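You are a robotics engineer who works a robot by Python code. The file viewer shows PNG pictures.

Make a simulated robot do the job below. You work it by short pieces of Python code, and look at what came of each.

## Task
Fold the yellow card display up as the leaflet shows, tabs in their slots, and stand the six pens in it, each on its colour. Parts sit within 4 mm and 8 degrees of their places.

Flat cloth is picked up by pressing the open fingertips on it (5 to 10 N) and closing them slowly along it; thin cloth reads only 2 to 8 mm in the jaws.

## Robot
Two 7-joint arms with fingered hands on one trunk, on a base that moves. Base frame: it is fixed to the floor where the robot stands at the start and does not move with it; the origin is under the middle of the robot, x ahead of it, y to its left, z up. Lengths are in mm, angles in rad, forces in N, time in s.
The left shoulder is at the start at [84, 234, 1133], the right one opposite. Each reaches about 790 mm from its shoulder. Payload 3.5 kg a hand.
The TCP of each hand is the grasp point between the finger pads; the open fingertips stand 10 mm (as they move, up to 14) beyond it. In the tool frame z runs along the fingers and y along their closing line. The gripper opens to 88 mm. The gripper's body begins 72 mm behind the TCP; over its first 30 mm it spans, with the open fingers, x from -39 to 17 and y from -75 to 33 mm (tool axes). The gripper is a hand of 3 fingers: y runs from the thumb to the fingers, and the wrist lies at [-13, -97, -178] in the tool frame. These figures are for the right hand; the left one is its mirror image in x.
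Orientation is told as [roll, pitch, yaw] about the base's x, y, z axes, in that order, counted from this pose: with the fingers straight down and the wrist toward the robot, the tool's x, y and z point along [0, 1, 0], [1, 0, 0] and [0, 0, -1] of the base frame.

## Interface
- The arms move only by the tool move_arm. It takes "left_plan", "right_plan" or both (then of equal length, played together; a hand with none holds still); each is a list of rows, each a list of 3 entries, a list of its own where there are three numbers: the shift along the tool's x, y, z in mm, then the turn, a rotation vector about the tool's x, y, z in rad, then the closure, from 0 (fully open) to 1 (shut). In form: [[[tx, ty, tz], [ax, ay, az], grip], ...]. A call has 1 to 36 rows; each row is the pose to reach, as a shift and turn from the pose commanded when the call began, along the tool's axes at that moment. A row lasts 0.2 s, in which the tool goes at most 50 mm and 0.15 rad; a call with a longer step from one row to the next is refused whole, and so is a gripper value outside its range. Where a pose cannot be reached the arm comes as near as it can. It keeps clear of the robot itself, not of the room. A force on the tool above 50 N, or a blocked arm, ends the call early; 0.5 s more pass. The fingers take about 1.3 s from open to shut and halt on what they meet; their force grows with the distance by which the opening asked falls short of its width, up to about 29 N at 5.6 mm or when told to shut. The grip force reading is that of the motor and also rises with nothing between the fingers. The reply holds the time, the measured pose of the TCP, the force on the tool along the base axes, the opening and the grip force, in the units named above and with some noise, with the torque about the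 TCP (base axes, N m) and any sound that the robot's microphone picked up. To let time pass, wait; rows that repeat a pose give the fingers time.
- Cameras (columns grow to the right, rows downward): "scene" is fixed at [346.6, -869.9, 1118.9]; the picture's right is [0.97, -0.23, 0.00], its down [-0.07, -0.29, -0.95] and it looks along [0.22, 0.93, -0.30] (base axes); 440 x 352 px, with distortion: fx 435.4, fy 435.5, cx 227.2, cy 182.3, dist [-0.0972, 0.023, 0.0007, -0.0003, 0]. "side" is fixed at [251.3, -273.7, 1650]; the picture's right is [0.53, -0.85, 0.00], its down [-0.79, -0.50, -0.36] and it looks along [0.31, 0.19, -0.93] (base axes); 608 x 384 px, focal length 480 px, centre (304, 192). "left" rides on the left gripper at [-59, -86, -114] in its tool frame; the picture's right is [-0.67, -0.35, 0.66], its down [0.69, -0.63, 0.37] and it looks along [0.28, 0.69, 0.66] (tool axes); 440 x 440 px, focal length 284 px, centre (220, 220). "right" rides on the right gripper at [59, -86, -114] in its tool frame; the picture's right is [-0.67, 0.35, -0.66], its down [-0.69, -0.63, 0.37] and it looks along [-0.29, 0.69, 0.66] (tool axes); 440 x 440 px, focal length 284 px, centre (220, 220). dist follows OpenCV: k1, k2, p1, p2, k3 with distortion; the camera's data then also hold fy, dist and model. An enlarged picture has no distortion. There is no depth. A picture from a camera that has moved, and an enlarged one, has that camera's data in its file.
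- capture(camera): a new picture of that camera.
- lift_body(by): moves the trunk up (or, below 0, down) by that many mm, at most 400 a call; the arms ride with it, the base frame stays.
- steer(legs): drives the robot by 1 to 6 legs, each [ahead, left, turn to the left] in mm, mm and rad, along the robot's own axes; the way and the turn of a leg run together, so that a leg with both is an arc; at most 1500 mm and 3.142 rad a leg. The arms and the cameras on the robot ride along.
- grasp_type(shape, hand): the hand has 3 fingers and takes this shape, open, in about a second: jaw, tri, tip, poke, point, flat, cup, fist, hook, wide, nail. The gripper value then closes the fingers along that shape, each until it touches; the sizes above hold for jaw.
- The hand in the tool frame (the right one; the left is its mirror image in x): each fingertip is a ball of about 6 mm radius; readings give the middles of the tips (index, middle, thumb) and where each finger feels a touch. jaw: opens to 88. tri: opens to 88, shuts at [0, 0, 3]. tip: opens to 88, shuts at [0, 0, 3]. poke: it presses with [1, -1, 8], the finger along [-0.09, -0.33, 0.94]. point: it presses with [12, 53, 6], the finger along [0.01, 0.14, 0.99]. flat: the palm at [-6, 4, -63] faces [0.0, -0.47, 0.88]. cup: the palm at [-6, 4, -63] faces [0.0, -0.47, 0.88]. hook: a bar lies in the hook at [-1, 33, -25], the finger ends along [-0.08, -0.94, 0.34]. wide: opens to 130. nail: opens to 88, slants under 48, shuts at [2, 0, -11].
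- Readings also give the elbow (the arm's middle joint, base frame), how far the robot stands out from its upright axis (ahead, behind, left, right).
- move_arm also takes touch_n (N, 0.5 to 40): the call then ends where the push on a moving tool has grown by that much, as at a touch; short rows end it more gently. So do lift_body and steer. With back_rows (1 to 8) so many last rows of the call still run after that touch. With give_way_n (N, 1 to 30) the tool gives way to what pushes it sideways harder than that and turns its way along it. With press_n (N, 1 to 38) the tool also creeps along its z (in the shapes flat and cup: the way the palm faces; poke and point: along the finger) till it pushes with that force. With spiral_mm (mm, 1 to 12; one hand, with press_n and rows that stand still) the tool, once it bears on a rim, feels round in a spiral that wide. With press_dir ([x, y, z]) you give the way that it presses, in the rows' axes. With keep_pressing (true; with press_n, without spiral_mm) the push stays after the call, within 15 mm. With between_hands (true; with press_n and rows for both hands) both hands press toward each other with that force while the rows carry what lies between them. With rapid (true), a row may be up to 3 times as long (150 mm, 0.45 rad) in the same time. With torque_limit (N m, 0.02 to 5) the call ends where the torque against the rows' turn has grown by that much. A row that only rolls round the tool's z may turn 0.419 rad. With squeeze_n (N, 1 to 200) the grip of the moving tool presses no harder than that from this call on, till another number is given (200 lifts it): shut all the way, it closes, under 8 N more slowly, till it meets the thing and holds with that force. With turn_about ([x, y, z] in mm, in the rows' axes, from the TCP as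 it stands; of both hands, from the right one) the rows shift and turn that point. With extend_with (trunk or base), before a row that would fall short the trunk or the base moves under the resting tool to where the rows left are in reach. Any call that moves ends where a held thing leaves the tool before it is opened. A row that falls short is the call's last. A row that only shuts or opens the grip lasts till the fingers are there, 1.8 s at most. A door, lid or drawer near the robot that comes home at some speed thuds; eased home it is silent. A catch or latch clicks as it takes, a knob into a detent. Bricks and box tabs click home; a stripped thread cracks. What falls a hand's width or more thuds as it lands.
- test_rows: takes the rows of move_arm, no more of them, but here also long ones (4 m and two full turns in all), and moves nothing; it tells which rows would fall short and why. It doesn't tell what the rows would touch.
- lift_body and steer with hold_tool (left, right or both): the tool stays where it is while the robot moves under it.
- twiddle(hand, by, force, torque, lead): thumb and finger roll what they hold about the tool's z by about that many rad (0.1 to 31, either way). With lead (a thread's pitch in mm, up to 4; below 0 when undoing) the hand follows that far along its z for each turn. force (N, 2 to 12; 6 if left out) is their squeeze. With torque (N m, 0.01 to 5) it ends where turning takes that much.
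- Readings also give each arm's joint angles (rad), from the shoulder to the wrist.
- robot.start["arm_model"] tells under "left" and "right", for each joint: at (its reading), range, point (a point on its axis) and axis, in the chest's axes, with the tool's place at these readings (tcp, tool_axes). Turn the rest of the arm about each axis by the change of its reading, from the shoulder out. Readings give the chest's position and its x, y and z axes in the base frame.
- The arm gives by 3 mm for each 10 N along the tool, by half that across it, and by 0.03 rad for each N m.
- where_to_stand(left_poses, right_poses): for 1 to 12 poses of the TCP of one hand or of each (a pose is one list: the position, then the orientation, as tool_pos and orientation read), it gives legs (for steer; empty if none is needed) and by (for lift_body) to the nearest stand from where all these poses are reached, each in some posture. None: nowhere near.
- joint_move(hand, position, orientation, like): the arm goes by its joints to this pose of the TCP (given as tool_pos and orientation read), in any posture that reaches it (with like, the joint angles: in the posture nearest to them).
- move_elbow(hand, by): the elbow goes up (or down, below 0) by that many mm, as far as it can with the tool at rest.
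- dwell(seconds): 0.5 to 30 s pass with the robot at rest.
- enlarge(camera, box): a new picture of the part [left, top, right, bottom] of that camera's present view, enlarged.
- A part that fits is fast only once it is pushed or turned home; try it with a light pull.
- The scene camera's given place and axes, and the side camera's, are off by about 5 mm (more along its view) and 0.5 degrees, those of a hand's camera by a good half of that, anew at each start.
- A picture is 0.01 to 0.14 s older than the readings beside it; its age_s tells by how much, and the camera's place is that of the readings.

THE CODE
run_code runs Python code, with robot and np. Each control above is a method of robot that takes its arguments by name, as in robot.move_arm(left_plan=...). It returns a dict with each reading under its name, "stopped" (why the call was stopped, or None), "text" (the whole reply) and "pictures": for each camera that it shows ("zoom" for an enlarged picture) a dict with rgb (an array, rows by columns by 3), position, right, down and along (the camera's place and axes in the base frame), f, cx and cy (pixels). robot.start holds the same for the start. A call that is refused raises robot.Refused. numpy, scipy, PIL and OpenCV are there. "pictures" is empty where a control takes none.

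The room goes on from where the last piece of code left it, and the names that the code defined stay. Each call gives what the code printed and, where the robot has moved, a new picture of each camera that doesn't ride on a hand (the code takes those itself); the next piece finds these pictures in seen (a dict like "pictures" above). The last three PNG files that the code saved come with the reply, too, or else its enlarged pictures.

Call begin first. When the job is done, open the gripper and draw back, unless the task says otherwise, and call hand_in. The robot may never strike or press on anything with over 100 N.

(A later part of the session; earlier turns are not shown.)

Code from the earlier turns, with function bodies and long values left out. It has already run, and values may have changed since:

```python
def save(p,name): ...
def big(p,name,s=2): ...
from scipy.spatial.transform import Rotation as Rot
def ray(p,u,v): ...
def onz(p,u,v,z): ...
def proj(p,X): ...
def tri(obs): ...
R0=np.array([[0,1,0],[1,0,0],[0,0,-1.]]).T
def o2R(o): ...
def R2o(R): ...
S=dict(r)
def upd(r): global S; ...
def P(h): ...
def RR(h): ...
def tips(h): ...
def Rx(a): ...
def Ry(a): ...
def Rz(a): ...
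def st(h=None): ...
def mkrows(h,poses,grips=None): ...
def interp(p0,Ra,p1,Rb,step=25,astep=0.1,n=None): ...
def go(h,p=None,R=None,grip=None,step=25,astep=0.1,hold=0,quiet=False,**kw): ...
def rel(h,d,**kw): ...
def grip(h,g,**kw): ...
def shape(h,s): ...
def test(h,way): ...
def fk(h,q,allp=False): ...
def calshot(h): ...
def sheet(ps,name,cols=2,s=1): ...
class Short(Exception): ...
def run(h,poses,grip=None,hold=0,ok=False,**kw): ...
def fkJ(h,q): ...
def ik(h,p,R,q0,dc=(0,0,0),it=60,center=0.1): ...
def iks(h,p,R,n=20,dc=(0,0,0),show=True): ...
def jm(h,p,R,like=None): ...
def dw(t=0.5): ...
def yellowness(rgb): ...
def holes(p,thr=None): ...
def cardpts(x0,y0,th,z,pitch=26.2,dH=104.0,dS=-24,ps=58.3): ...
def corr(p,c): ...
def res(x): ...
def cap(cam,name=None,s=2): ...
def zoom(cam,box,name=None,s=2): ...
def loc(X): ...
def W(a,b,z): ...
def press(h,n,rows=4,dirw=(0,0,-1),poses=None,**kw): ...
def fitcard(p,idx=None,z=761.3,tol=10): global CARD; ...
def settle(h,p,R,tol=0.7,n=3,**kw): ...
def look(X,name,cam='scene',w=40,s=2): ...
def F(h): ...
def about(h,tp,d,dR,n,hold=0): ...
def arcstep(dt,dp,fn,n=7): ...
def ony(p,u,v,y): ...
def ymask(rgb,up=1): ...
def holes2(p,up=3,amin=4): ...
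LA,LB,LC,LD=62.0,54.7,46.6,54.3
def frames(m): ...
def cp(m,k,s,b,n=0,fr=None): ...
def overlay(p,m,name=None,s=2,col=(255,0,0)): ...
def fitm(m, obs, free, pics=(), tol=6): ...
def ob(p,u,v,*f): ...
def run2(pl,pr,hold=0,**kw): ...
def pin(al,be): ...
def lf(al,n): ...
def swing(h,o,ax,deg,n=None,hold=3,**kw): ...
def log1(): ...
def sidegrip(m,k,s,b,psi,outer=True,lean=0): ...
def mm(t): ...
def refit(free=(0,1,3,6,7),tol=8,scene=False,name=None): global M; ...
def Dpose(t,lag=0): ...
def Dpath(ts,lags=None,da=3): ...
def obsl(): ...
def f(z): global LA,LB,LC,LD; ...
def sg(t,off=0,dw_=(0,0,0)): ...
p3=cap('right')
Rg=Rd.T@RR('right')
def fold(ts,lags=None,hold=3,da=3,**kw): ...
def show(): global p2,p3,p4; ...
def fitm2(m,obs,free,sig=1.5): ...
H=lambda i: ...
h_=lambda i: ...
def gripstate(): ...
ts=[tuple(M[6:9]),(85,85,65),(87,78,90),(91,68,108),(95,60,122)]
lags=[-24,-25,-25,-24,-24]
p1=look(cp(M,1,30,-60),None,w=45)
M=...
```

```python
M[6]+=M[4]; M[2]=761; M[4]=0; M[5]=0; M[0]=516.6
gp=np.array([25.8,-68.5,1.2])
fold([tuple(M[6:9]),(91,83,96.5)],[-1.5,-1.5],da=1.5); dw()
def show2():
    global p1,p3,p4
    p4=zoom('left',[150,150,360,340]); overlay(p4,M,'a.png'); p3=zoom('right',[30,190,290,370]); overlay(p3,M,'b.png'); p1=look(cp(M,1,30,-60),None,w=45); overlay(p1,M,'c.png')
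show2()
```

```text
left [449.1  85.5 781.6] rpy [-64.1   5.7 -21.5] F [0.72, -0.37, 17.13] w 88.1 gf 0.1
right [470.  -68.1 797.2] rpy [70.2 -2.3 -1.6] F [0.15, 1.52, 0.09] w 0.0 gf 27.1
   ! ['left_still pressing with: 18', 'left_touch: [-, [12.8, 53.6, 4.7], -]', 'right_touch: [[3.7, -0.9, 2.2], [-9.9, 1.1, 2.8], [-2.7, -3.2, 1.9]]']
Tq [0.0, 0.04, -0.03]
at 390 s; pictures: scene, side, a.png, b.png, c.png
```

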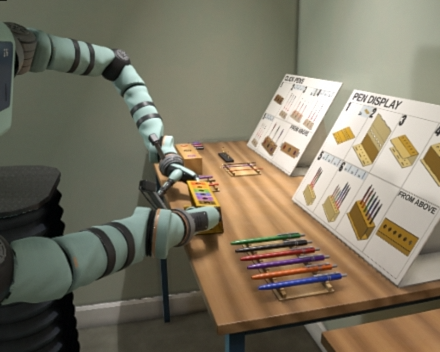

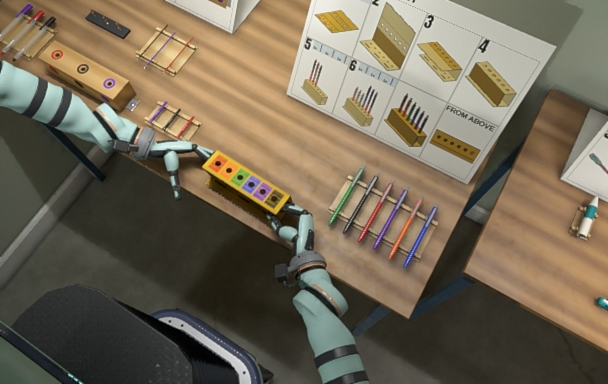

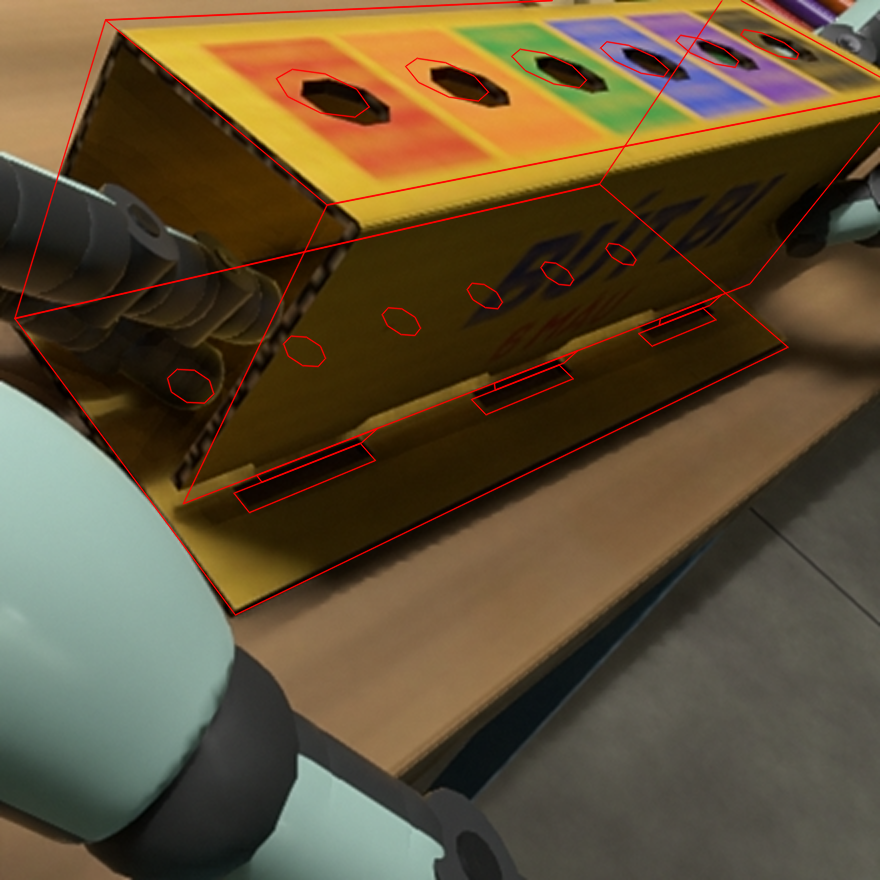

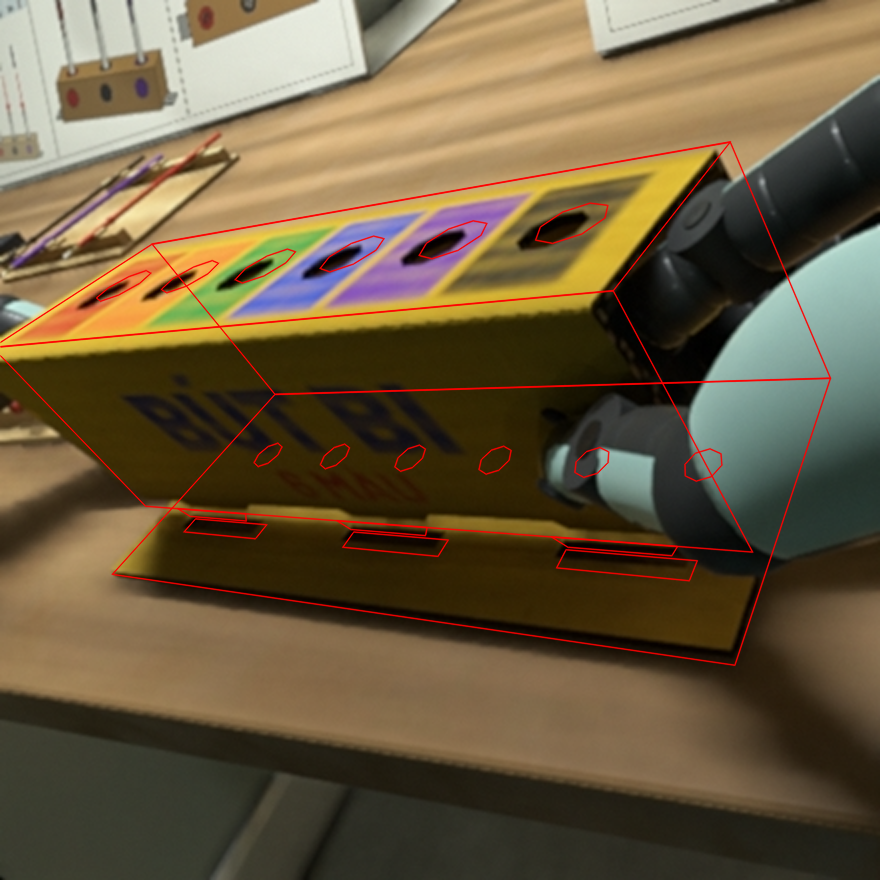

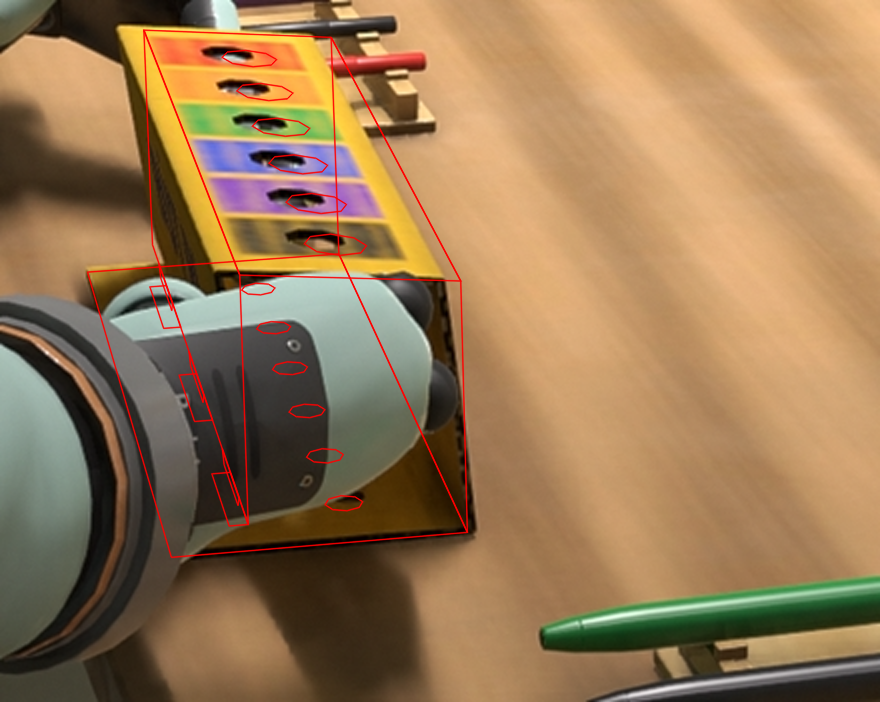

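```python
M=fitm2(M,[ob(p4,118,30,2,-.5,85,-1),ob(p4,360,228,2,LC+.5,85,-1),ob(p4,179,489,3,LD,85,0),ob(p4,346,102,*H(1)),ob(p4,470,86,*H(2)),ob(p4,572,73,*H(3)),ob(p4,234,608,0,-LA,85,1),ob(p4,786,344,0,-LA,-85,1),
 ob(p3,593,304,2,LC+.5,-85,-1),ob(p3,716,148,2,-.5,-85,-1),ob(p3,733,650,0,-LA,-85,1),ob(p3,115,572,0,-LA,85,1),ob(p3,556,231,*H(6)),ob(p3,434,246,*H(5)),
 ob(p1,117,27,2,LC+.5,85,-1),ob(p1,212,270,2,LC+.5,-85,-1),ob(p1,444,278,2,-.5,-85,-1),ob(p1,474,530,0,0.5,-85,0),ob(p1,315,240,*H(6)),ob(p1,227,55,*H(1)),ob(p1,86,268,0,-LA,85,1)],[0,1,2,3,4,5,6,7,8])
def tabpos():
    o,R=frames(M)[0]; print('tab tip in A',R.T@(cp(M,3,LD+2.7,0)-o))
g=gripstate(); tabpos()
```

```text
fit [516.99   0.73 761.66  -1.4    1.15   0.01  95.31  77.24 103.67] rms 0.37 off [ 0.34  0.62  0.82  1.31  0.93 -0.42 -0.11 -0.11 -0.03]
[ 25.34 -70.06   2.73] [ 0.3   4.99 -0.05]
tab tip in A [-43.94  -0.     4.39]
at 390 s; pictures: none, as the robot has not moved
```

```python
M[6]+=M[4]; M[2]=761; M[4]=0; M[5]=0
gp=np.array([25.4,-70,2.6])
fold([tuple(M[6:9]),(90.5,84,95)],[5,6.5],da=1.2); dw(); show2()
```

```text
left [448.8  86.2 781.9] rpy [-64.1   5.8 -21.4] F [0.94, -0.02, 16.83] w 87.8 gf 0.1
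right [471.9 -68.3 795.1] rpy [70.3  7.2 -1.2] F [-0.64, 0.79, -0.15] w 0.0 gf 27.0
   ! ['left_still pressing with: 18', 'left_touch: [-, [12.3, 54.5, 4.3], -]', 'right_touch: [[5.2, -1.1, 2.7], [-7.4, -0.7, 3.1], [-0.9, -3.2, 2.6]]']
Tq [-0.03, 0.03, -0.01]
at 393 s; pictures: scene, side, a.png, b.png, c.png
```

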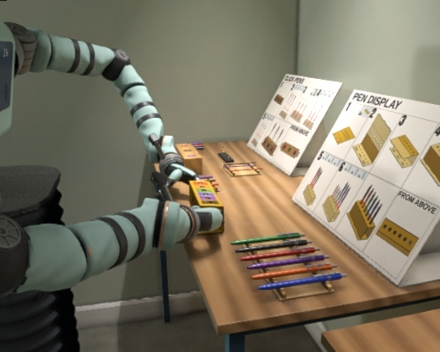

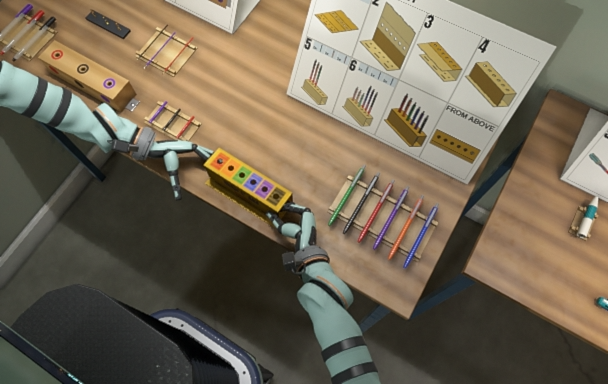

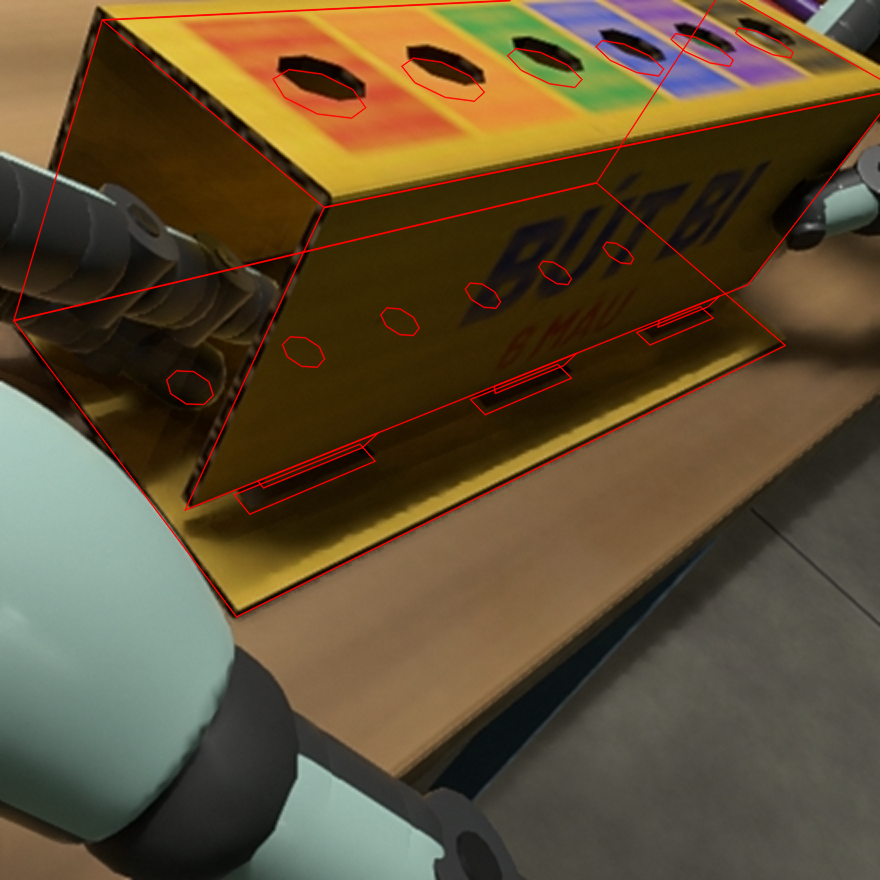

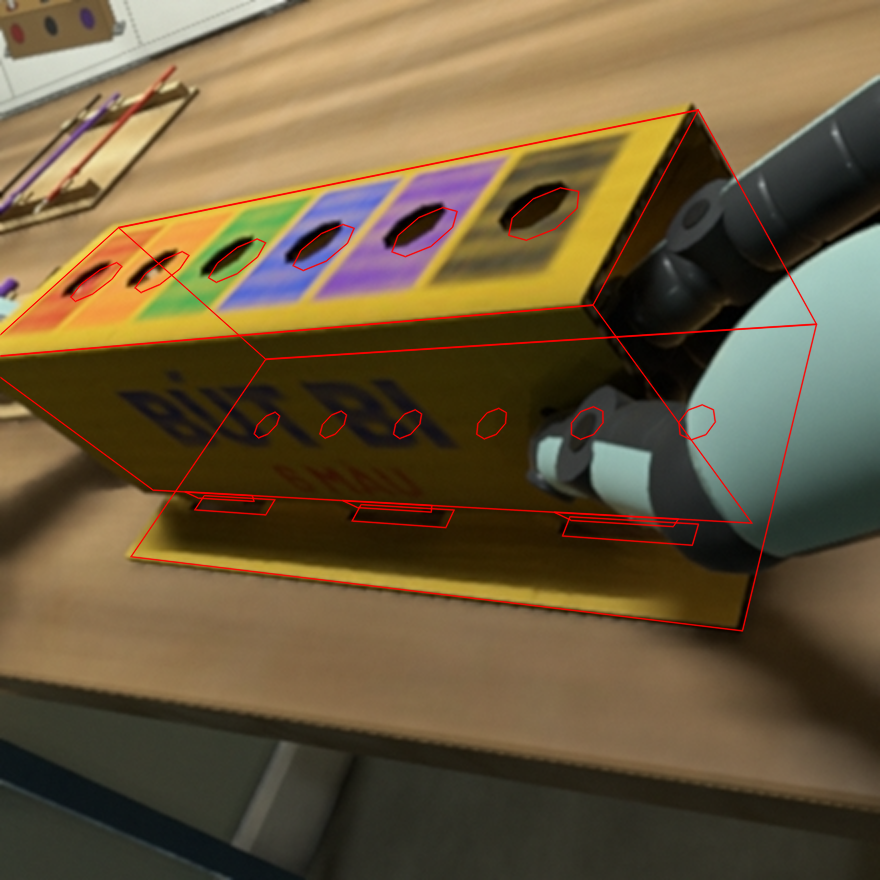

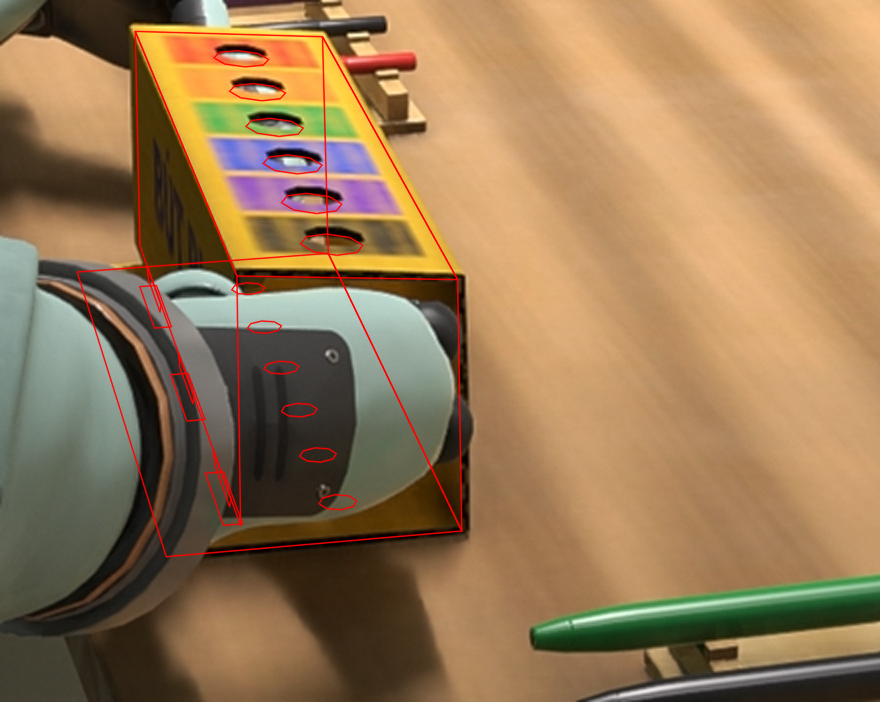

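```python
r=press('right',5,12); print(r['text'][-600:]); M[6:9]=[90,90,90]; show2()
```

```text
right [472.4 -68.7 788.8] rpy [70.4  7.  -1.3] F [-0.79, 0.72, 3.19] w 0.0 gf 27.2
   ! ['left_still pressing with: 18', 'left_touch: [-, [12.2, 53.9, 4.1], -]', 'right_touch: [[6.1, -1.4, 2.2], [-11.3, 0.7, 3.1], [0.2, -3.0, 2.8]]', 'heard: click, click, click']
shape: jaw
right_fingertips: [[5.0, 1.3, 2.0], [-11.1, 3.8, 2.7], [-0.2, -6.1, 2.3]]
right_touch: [[6.1, -1.4, 2.2], [-11.3, 0.7, 3.1], [0.2, -3.0, 2.8]]
right_joint angles: [0.517, 0.86, -0.866, 1.817, 0.932, -0.18, 1.426]
right_elbow: [187.6, -441.2, 925.0]
right joints allow a turn about the tool's z of: [2.269, -6.283]
trunk travel left (down, up): [-200.0, 254.0]
robot x, y, heading: [-1.2, -1.7, 0.002]
stands out: [522.0, 230.0, 501.0, 516.0]
chest position: [23.2, 0.4, 1122.4]
chest axes: [[0.9853, 0.0001, -0.171], [0.0, 1.0, 0.0002], [0.171, -0.0002, 0.9853]]
heard: click, click, click
at 396 s; pictures: scene, side, a.png, b.png, c.png
```

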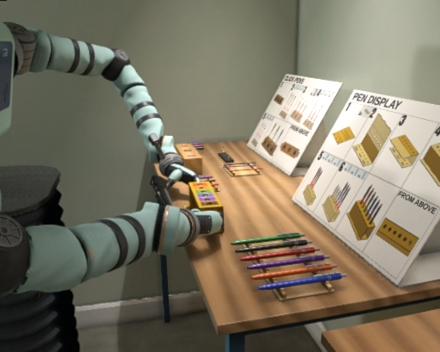

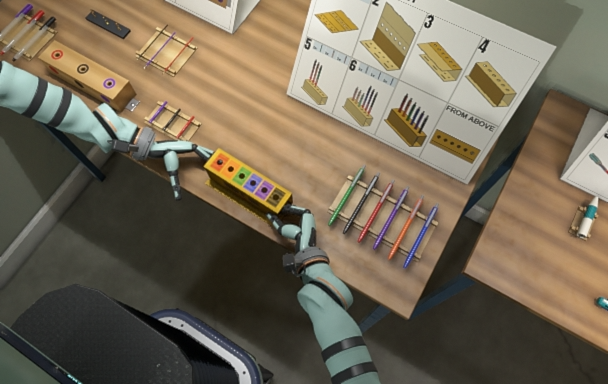

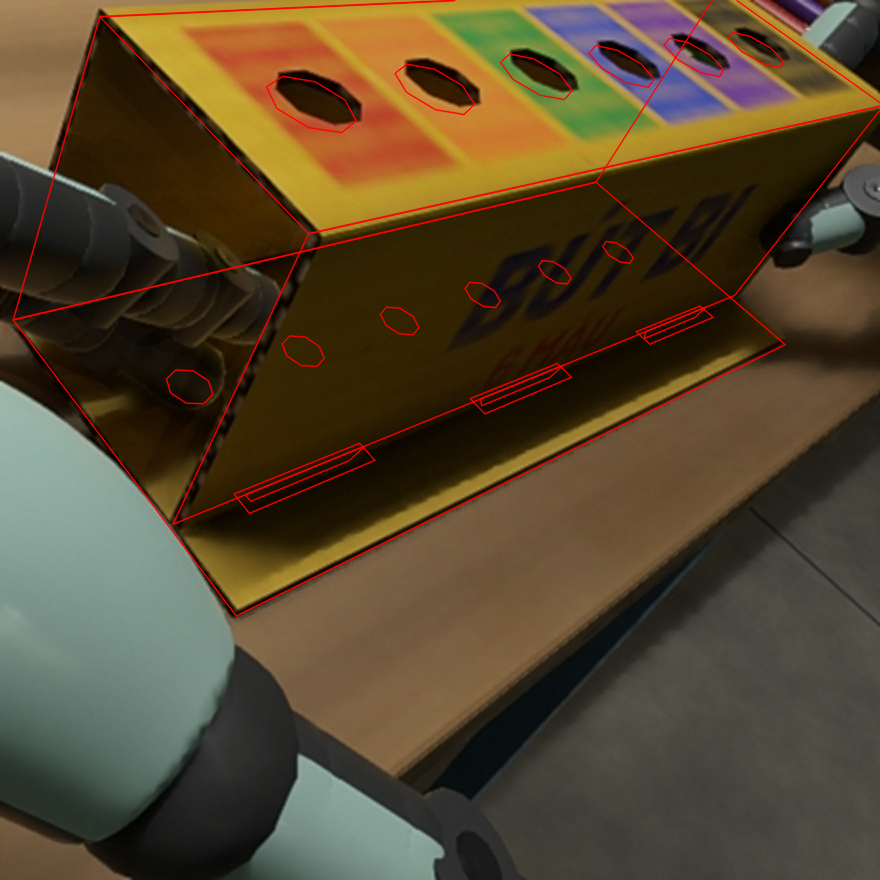

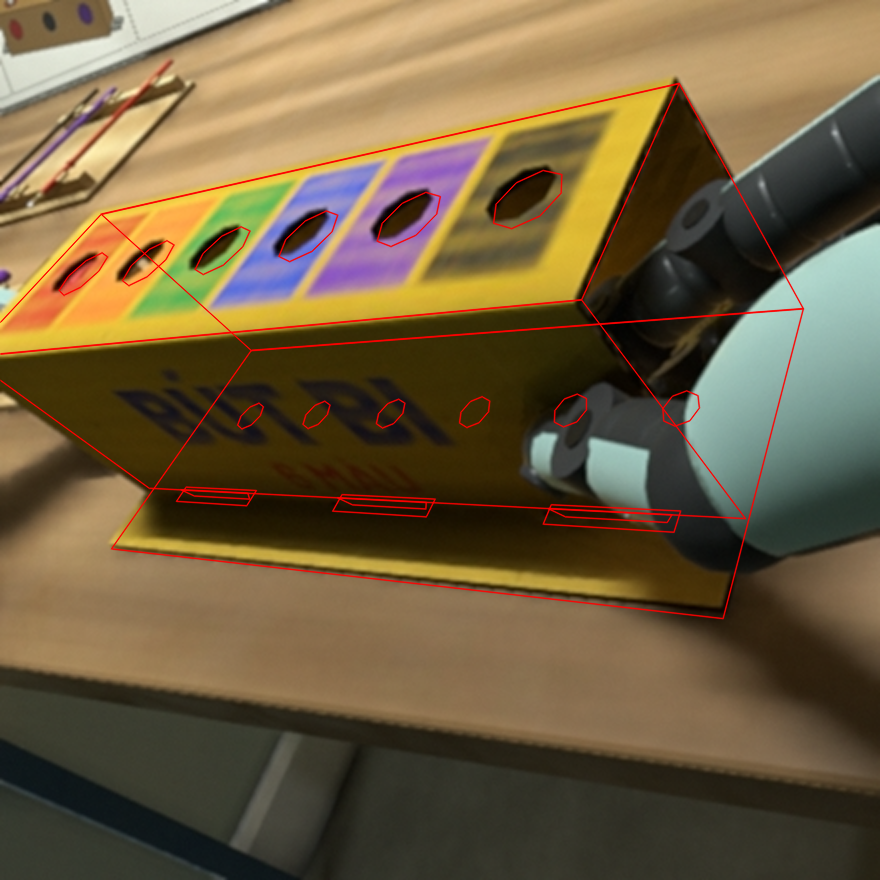

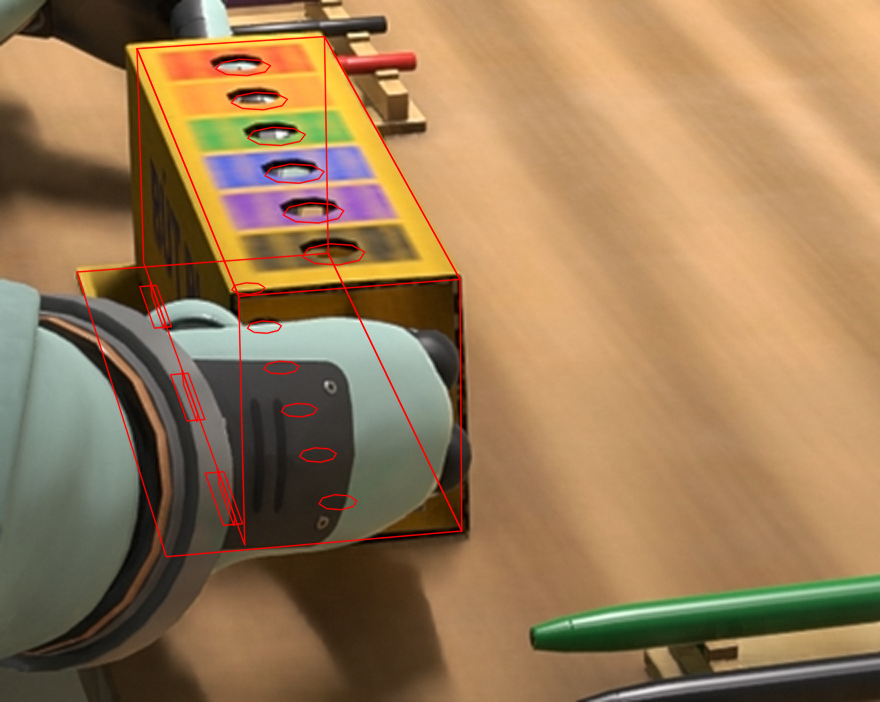

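```python
press('right',8,6)
rel('right',[0,0,5.5],step=1,hold=3); p1=look(cp(M,1,30,-60),None,w=45); overlay(p1,M,'a.png'); p4=zoom('left',[150,150,360,340]); overlay(p4,M,'b.png')
press('right',2,10)
```

```text
right [473.1 -67.4 788.3] rpy [70.5  7.  -1.1] F [-2.67, -1.1, 6.6] w 0.0 gf 27.1
   ! ['left_still pressing with: 18', 'left_touch: [-, [11.7, 54.0, 4.4], -]', 'right_touch: [[5.9, -0.4, 2.3], [-9.9, 1.7, 2.8], [1.3, -2.8, 1.6]]']
right [472.7 -69.1 790.2] rpy [70.2  7.2 -1.2] F [-0.17, 0.55, 0.17] w 0.0 gf 27.4
   ! ['left_still pressing with: 18', 'left_touch: [-, [12.4, 53.9, 4.5], -]', 'right_touch: [[5.0, -1.0, 3.3], [-8.4, 0.9, 3.2], [0.3, -3.1, 2.2]]']
right [472.4 -68.3 789.8] rpy [70.3  7.1 -1.2] F [0.12, 0.15, 1.77] w 0.0 gf 27.5
   ! ['left_still pressing with: 18', 'left_touch: [-, [12.2, 53.5, 4.6], -]', 'right_touch: [[4.5, -1.4, 2.8], [-8.0, 1.2, 2.2], [1.6, -3.5, 2.6]]']
at 402 s; pictures: scene, side, a.png, b.png
```

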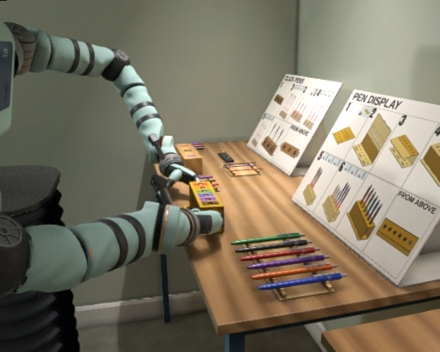

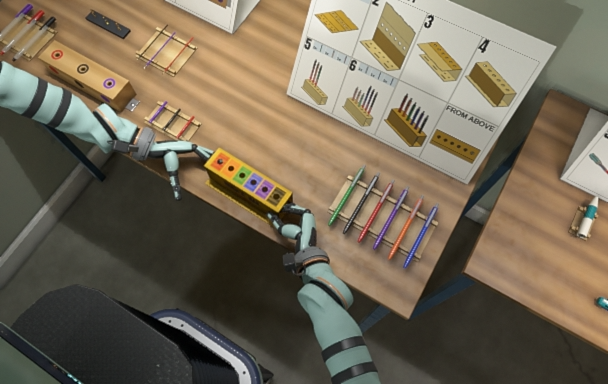

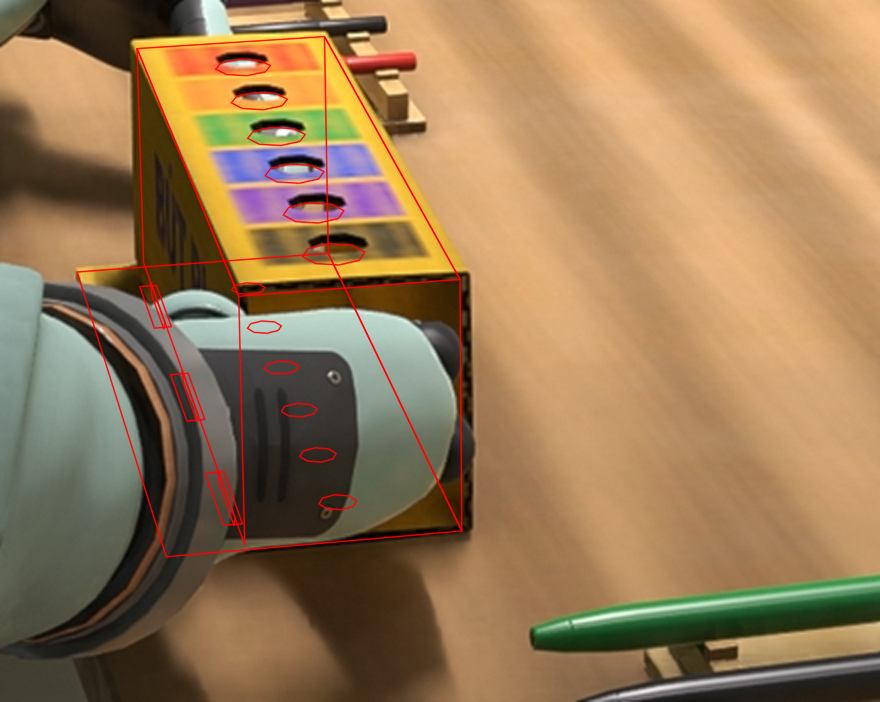

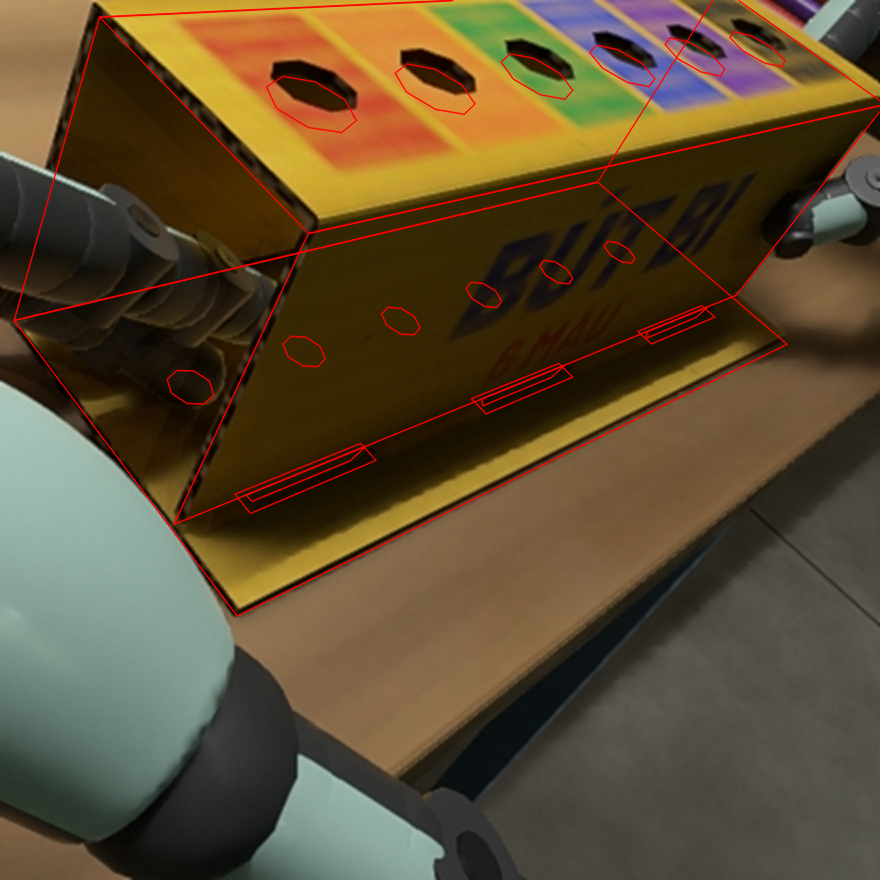

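```python
press('left',5,14); st('right')
pl=interp(P('left'),RR('left'),P('left')+[17,-6,0],RR('left'),n=14); pr=interp(P('right'),RR('right'),P('right')+[23.5,-6,0],Rz(2.8)@RR('right'),n=14)
run2(pl,pr,hold=3); st()
M[:4]=[537,-5.3,761,1.5]; show2()
```

```text
left [448.1  87.5 783.1] rpy [-63.9   7.6 -21.4] F [1.08, -1.69, 7.28] w 87.5 gf 0.0
   ! ['left_touch: [-, [13.7, 49.4, 5.4], -]', 'right_touch: [[4.7, -1.0, 2.8], [-9.2, 2.1, 3.4], [-0.3, -2.8, 2.3]]']
right [473.9 -67.7 790.3] rpy [70.3  7.1 -1.2] F [-0.89, -0.05, 3.05] w 0.0 gf 27.1
   ! ['left_touch: [-, [13.7, 49.4, 5.4], -]', 'right_touch: [[4.7, -1.0, 2.8], [-9.2, 2.1, 3.4], [-0.3, -2.8, 2.3]]']
left [463.6  80.5 784.8] rpy [-63.9   7.5 -21.4] F [-0.87, 0.9, 2.82] w 87.8 gf 0.0
right [497.5 -73.8 790.4] rpy [70.   7.2  1.3] F [-0.27, -0.07, 1.45] w 0.0 gf 26.6
   ! ['left_touch: [-, [12.7, 52.7, 5.5], -]', 'right_touch: [[5.0, -1.1, 2.4], [-8.1, 0.2, 2.4], [0.5, -2.8, 1.9]]']
at 408 s; pictures: scene, side, a.png, b.png, c.png
```

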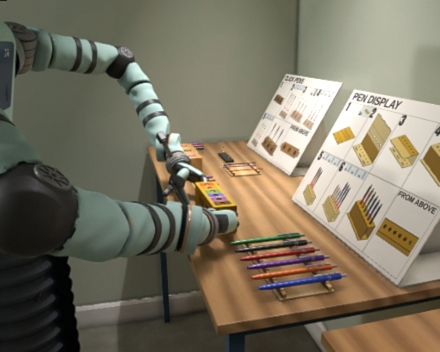

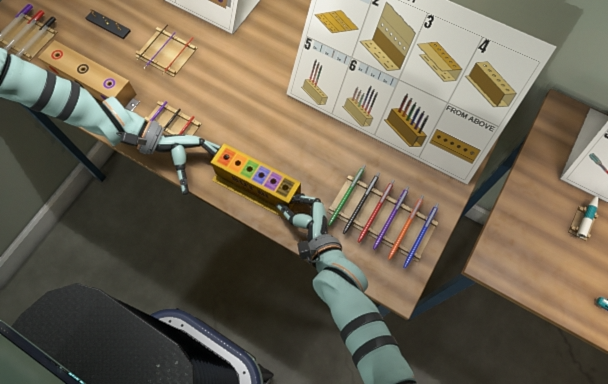

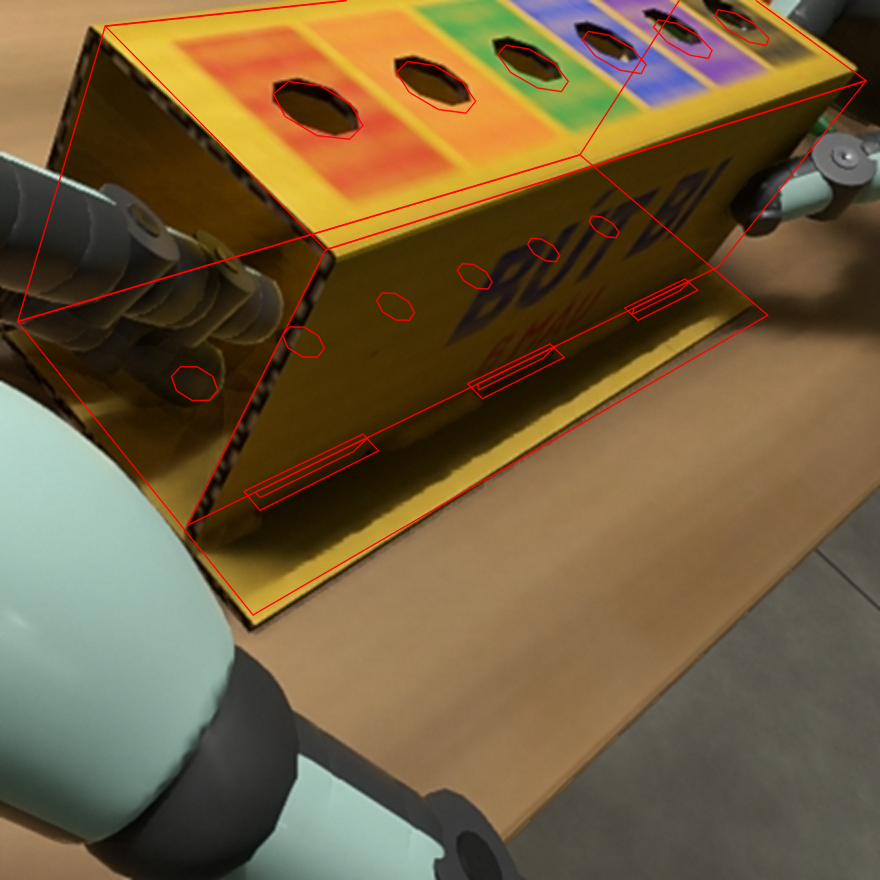

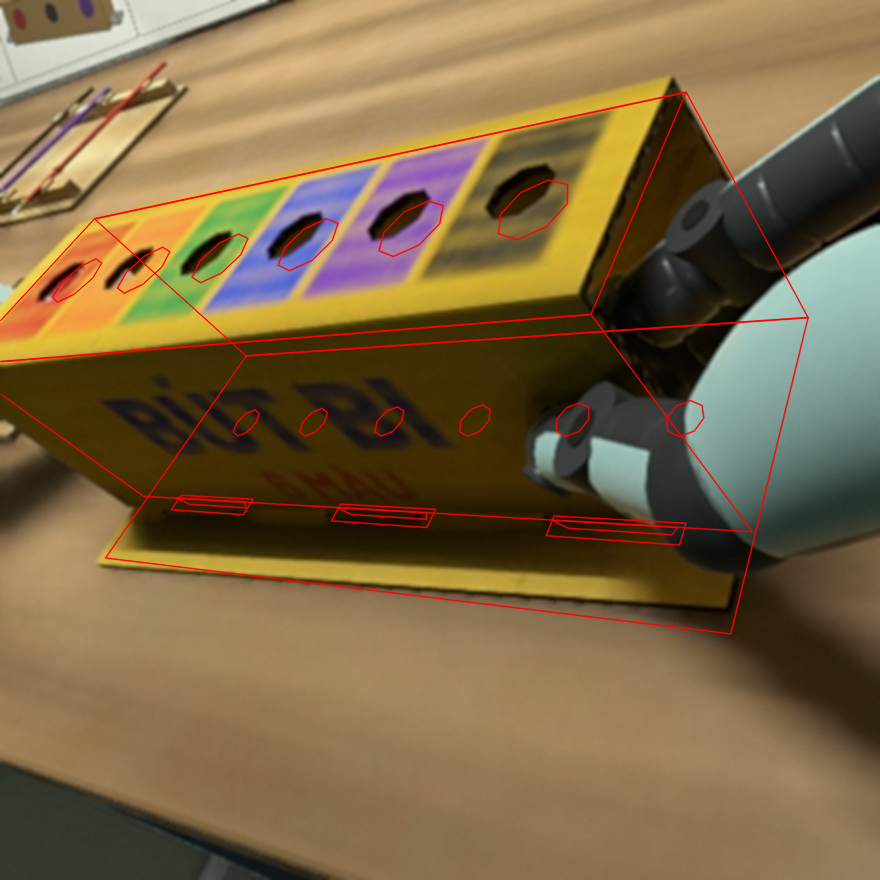

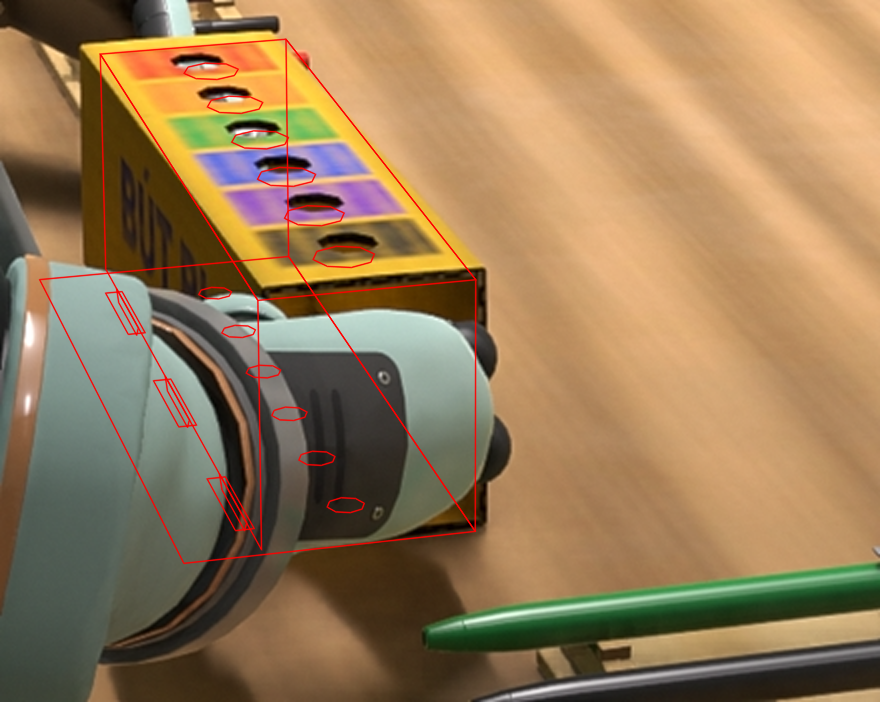

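```python
grip('right',0.86)
p,R=P('right'),RR('right'); go('right',p-R[:,2]*32+[0,0,2],R,step=4)
rel('right',[-15,-10,70],step=12)
rel('left',[0,1,7],step=1.5,hold=1); print(tips('left'))
rel('left',[-1,38,14],step=5); rel('left',[-10,15,60],step=12)
go('right',[470,-230,940],Rz(40)@Ry(-10)@R0)
p1=look(cp(M,1,30,0)+[-20,0,0],'a.png',w=45); p2=look(cp(M,2,23,0),'b.png','side',w=65); p4=cap('left','c.png')
```

```text
right [496.2 -73.4 790.7] rpy [70.   7.2  1.3] F [0.15, -0.18, 0.32] w 10.9 gf 0.1
   ! ['left_touch: [-, [13.2, 53.3, 5.8], -]']
right [ 497.3 -104.   804. ] rpy [70.1  7.2  1.3] F [-0.6, -0.3, -0.7] w 10.9 gf 0.2
   ! ['left_touch: [-, [12.5, 53.1, 6.5], -]']
right [ 482.6 -112.2  873.8] rpy [70.   7.2  1.3] F [-0.8, -0.5, -0.1] w 10.9 gf 0.1
   ! ['left_touch: [-, [13.1, 52.9, 6.3], -]']
left [463.7  81.8 790.7] rpy [-63.8   7.8 -21.3] F [0.3, 0.2, 0.5] w 87.7 gf 0.1
[[509.05  59.57 787.45]
 [509.62  66.02 774.25]
 [416.61  99.54 796.96]]
left [464.4 119.9 801.7] rpy [-64.1   7.8 -21.5] F [0.1, 0.3, 0.3] w 88.0 gf 0.1
left [453.7 135.  862.5] rpy [-63.9   7.8 -21.3] F [0.6, -0.3, 0.7] w 88.0 gf 0.1
right [ 472.2 -230.6  940.4] rpy [ -0.2 -10.1  40.3] F [-0.9, 0.2, -0.2] w 10.9 gf 0.0
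at 423 s; pictures: scene, side, a.png, b.png, c.png
```

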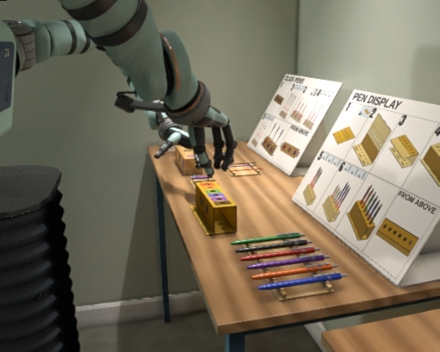

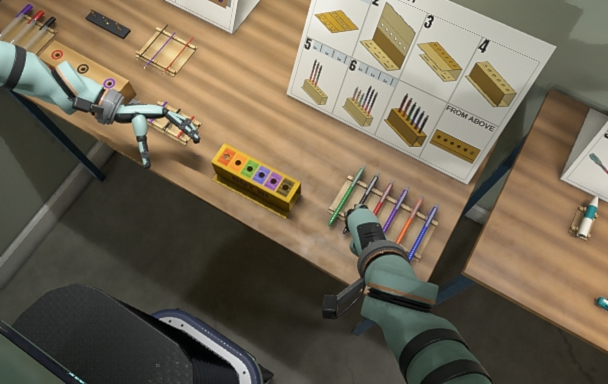

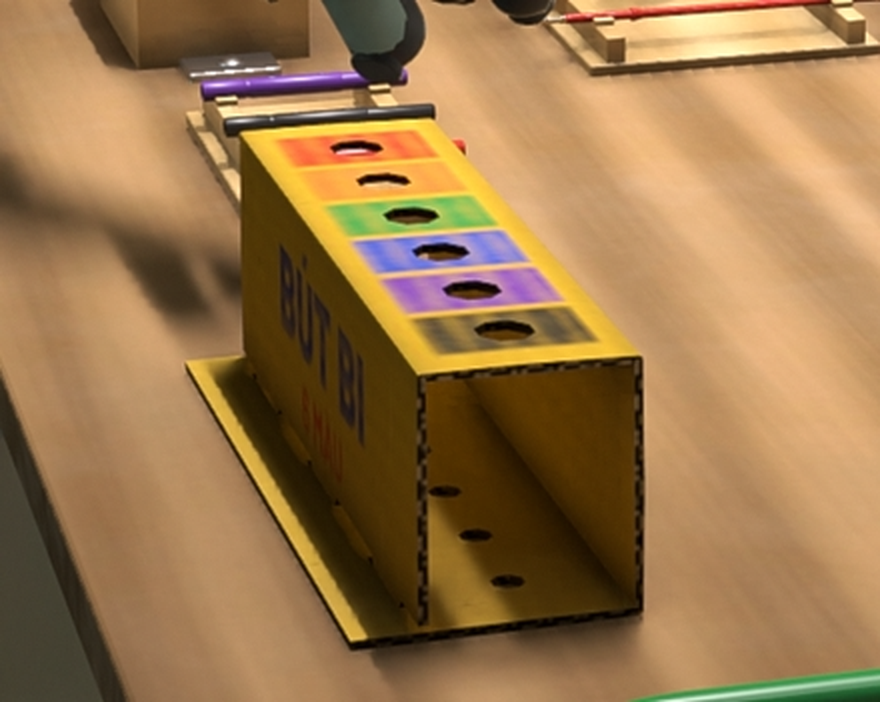

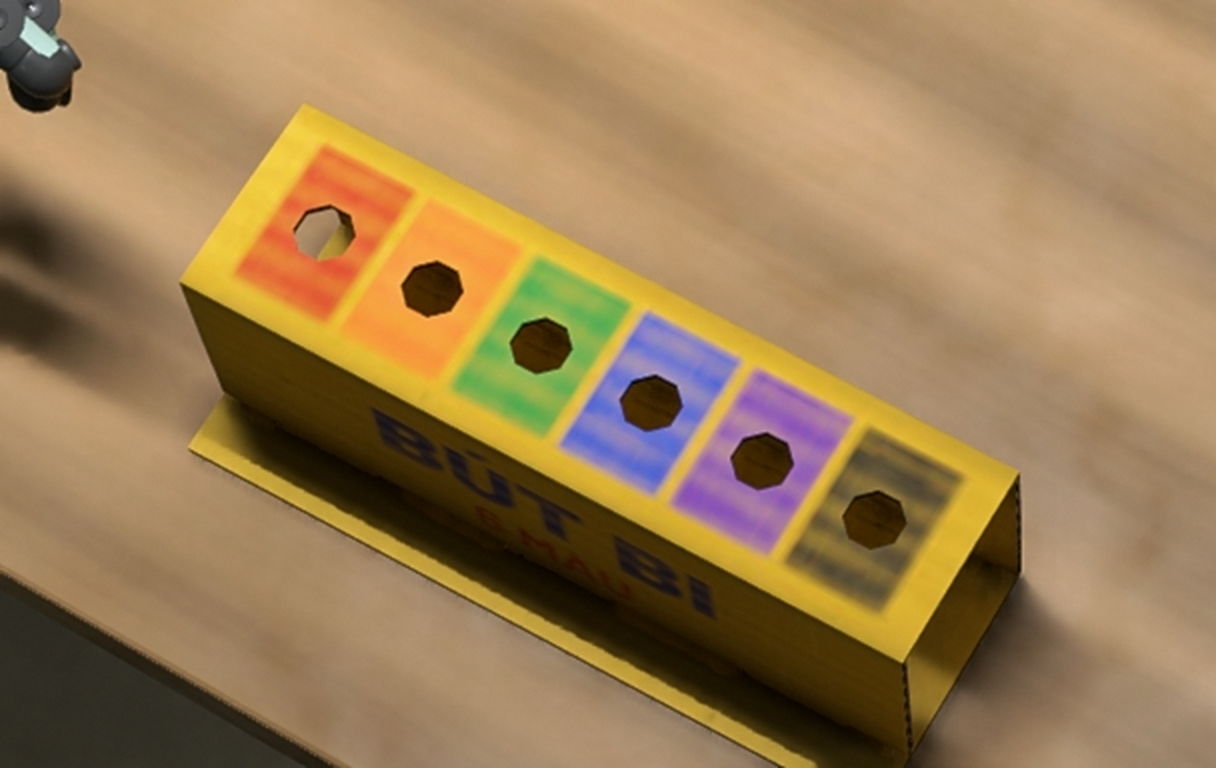

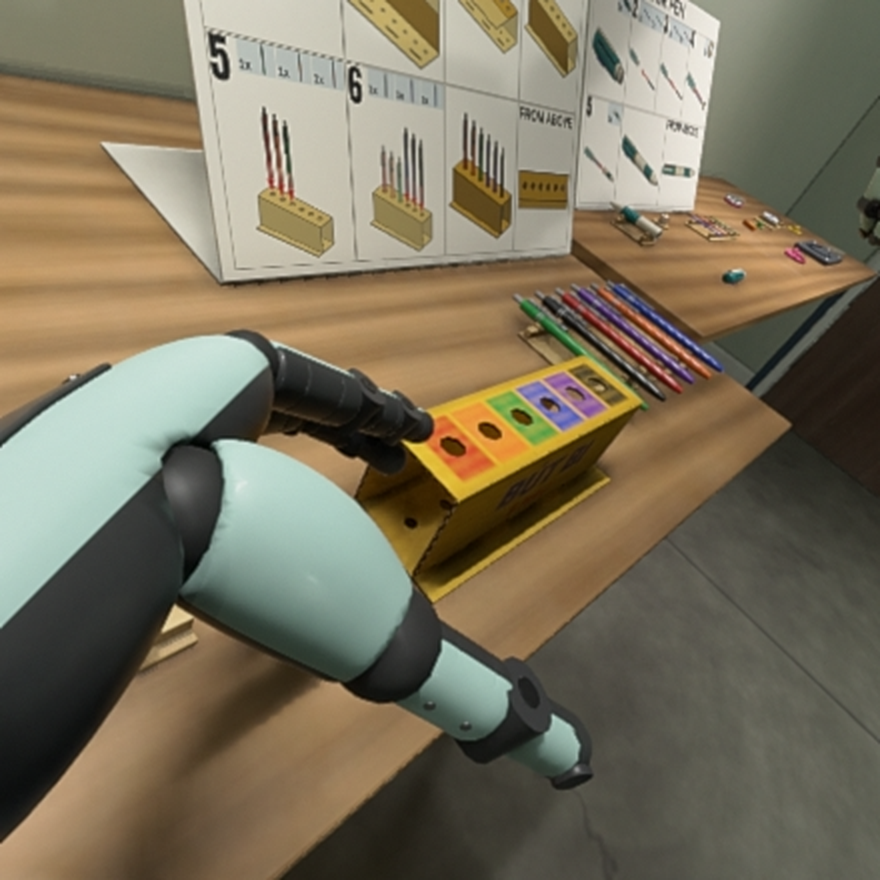

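```python
M=fitm2(M,[ob(p1,239,131,2,LC+.5,85,-1),ob(p1,416,375,2,LC+.5,-85,-1),ob(p1,641,356,2,-.5,-85,-1),ob(p1,641,611,0,0.5,-85,0),ob(p1,350,642,0,-LA,-85,1),ob(p1,185,361,0,-LA,85,1),ob(p1,423,626,3,LD,-85,0),
 ob(p1,357,148,*H(1)),ob(p1,504,330,*H(6)),ob(p1,411,215,*H(3)),ob(p1,508,581,*h_(6)),ob(p1,475,535,*h_(5)),ob(p1,444,491,*h_(4)),
 ob(p2,305,104,2,-.5,85,-1),ob(p2,181,283,2,LC+.5,85,-1),ob(p2,1019,473,2,-.5,-85,-1),ob(p2,904,659,2,LC+.5,-85,-1),ob(p2,189,448,0,-LA,85,1)]+[ob(p2,u,v,*H(i+1)) for i,(u,v) in enumerate([(324,232),(432,289),(541,346),(651,403),(762,461),(874,519)])],[0,1,3,6,7,8]); tabpos()
look(cp(M,0,-46,-60),'a.png',w=16)
go('right',[400,-330,1000],Rz(40)@Ry(-10)@R0)
ps1=look([590,-245,775],'b.png',w=75); ps2=look([590,-245,775],'c.png','side',w=95)
```

```text
fit [537.24  -1.45 761.     3.16   0.     0.    90.41  88.21  90.85] rms 0.33 off [-0.22 -0.    0.22  0.22  0.   -0.21]
tab tip in A [-46.28  -0.    -0.49]
right [ 397.4 -329.8  997.1] rpy [  0.5 -10.1  40.2] F [-0.5, -0.4, -0.3] w 10.9 gf 0.0
at 425 s; pictures: scene, side, a.png, b.png, c.png
```

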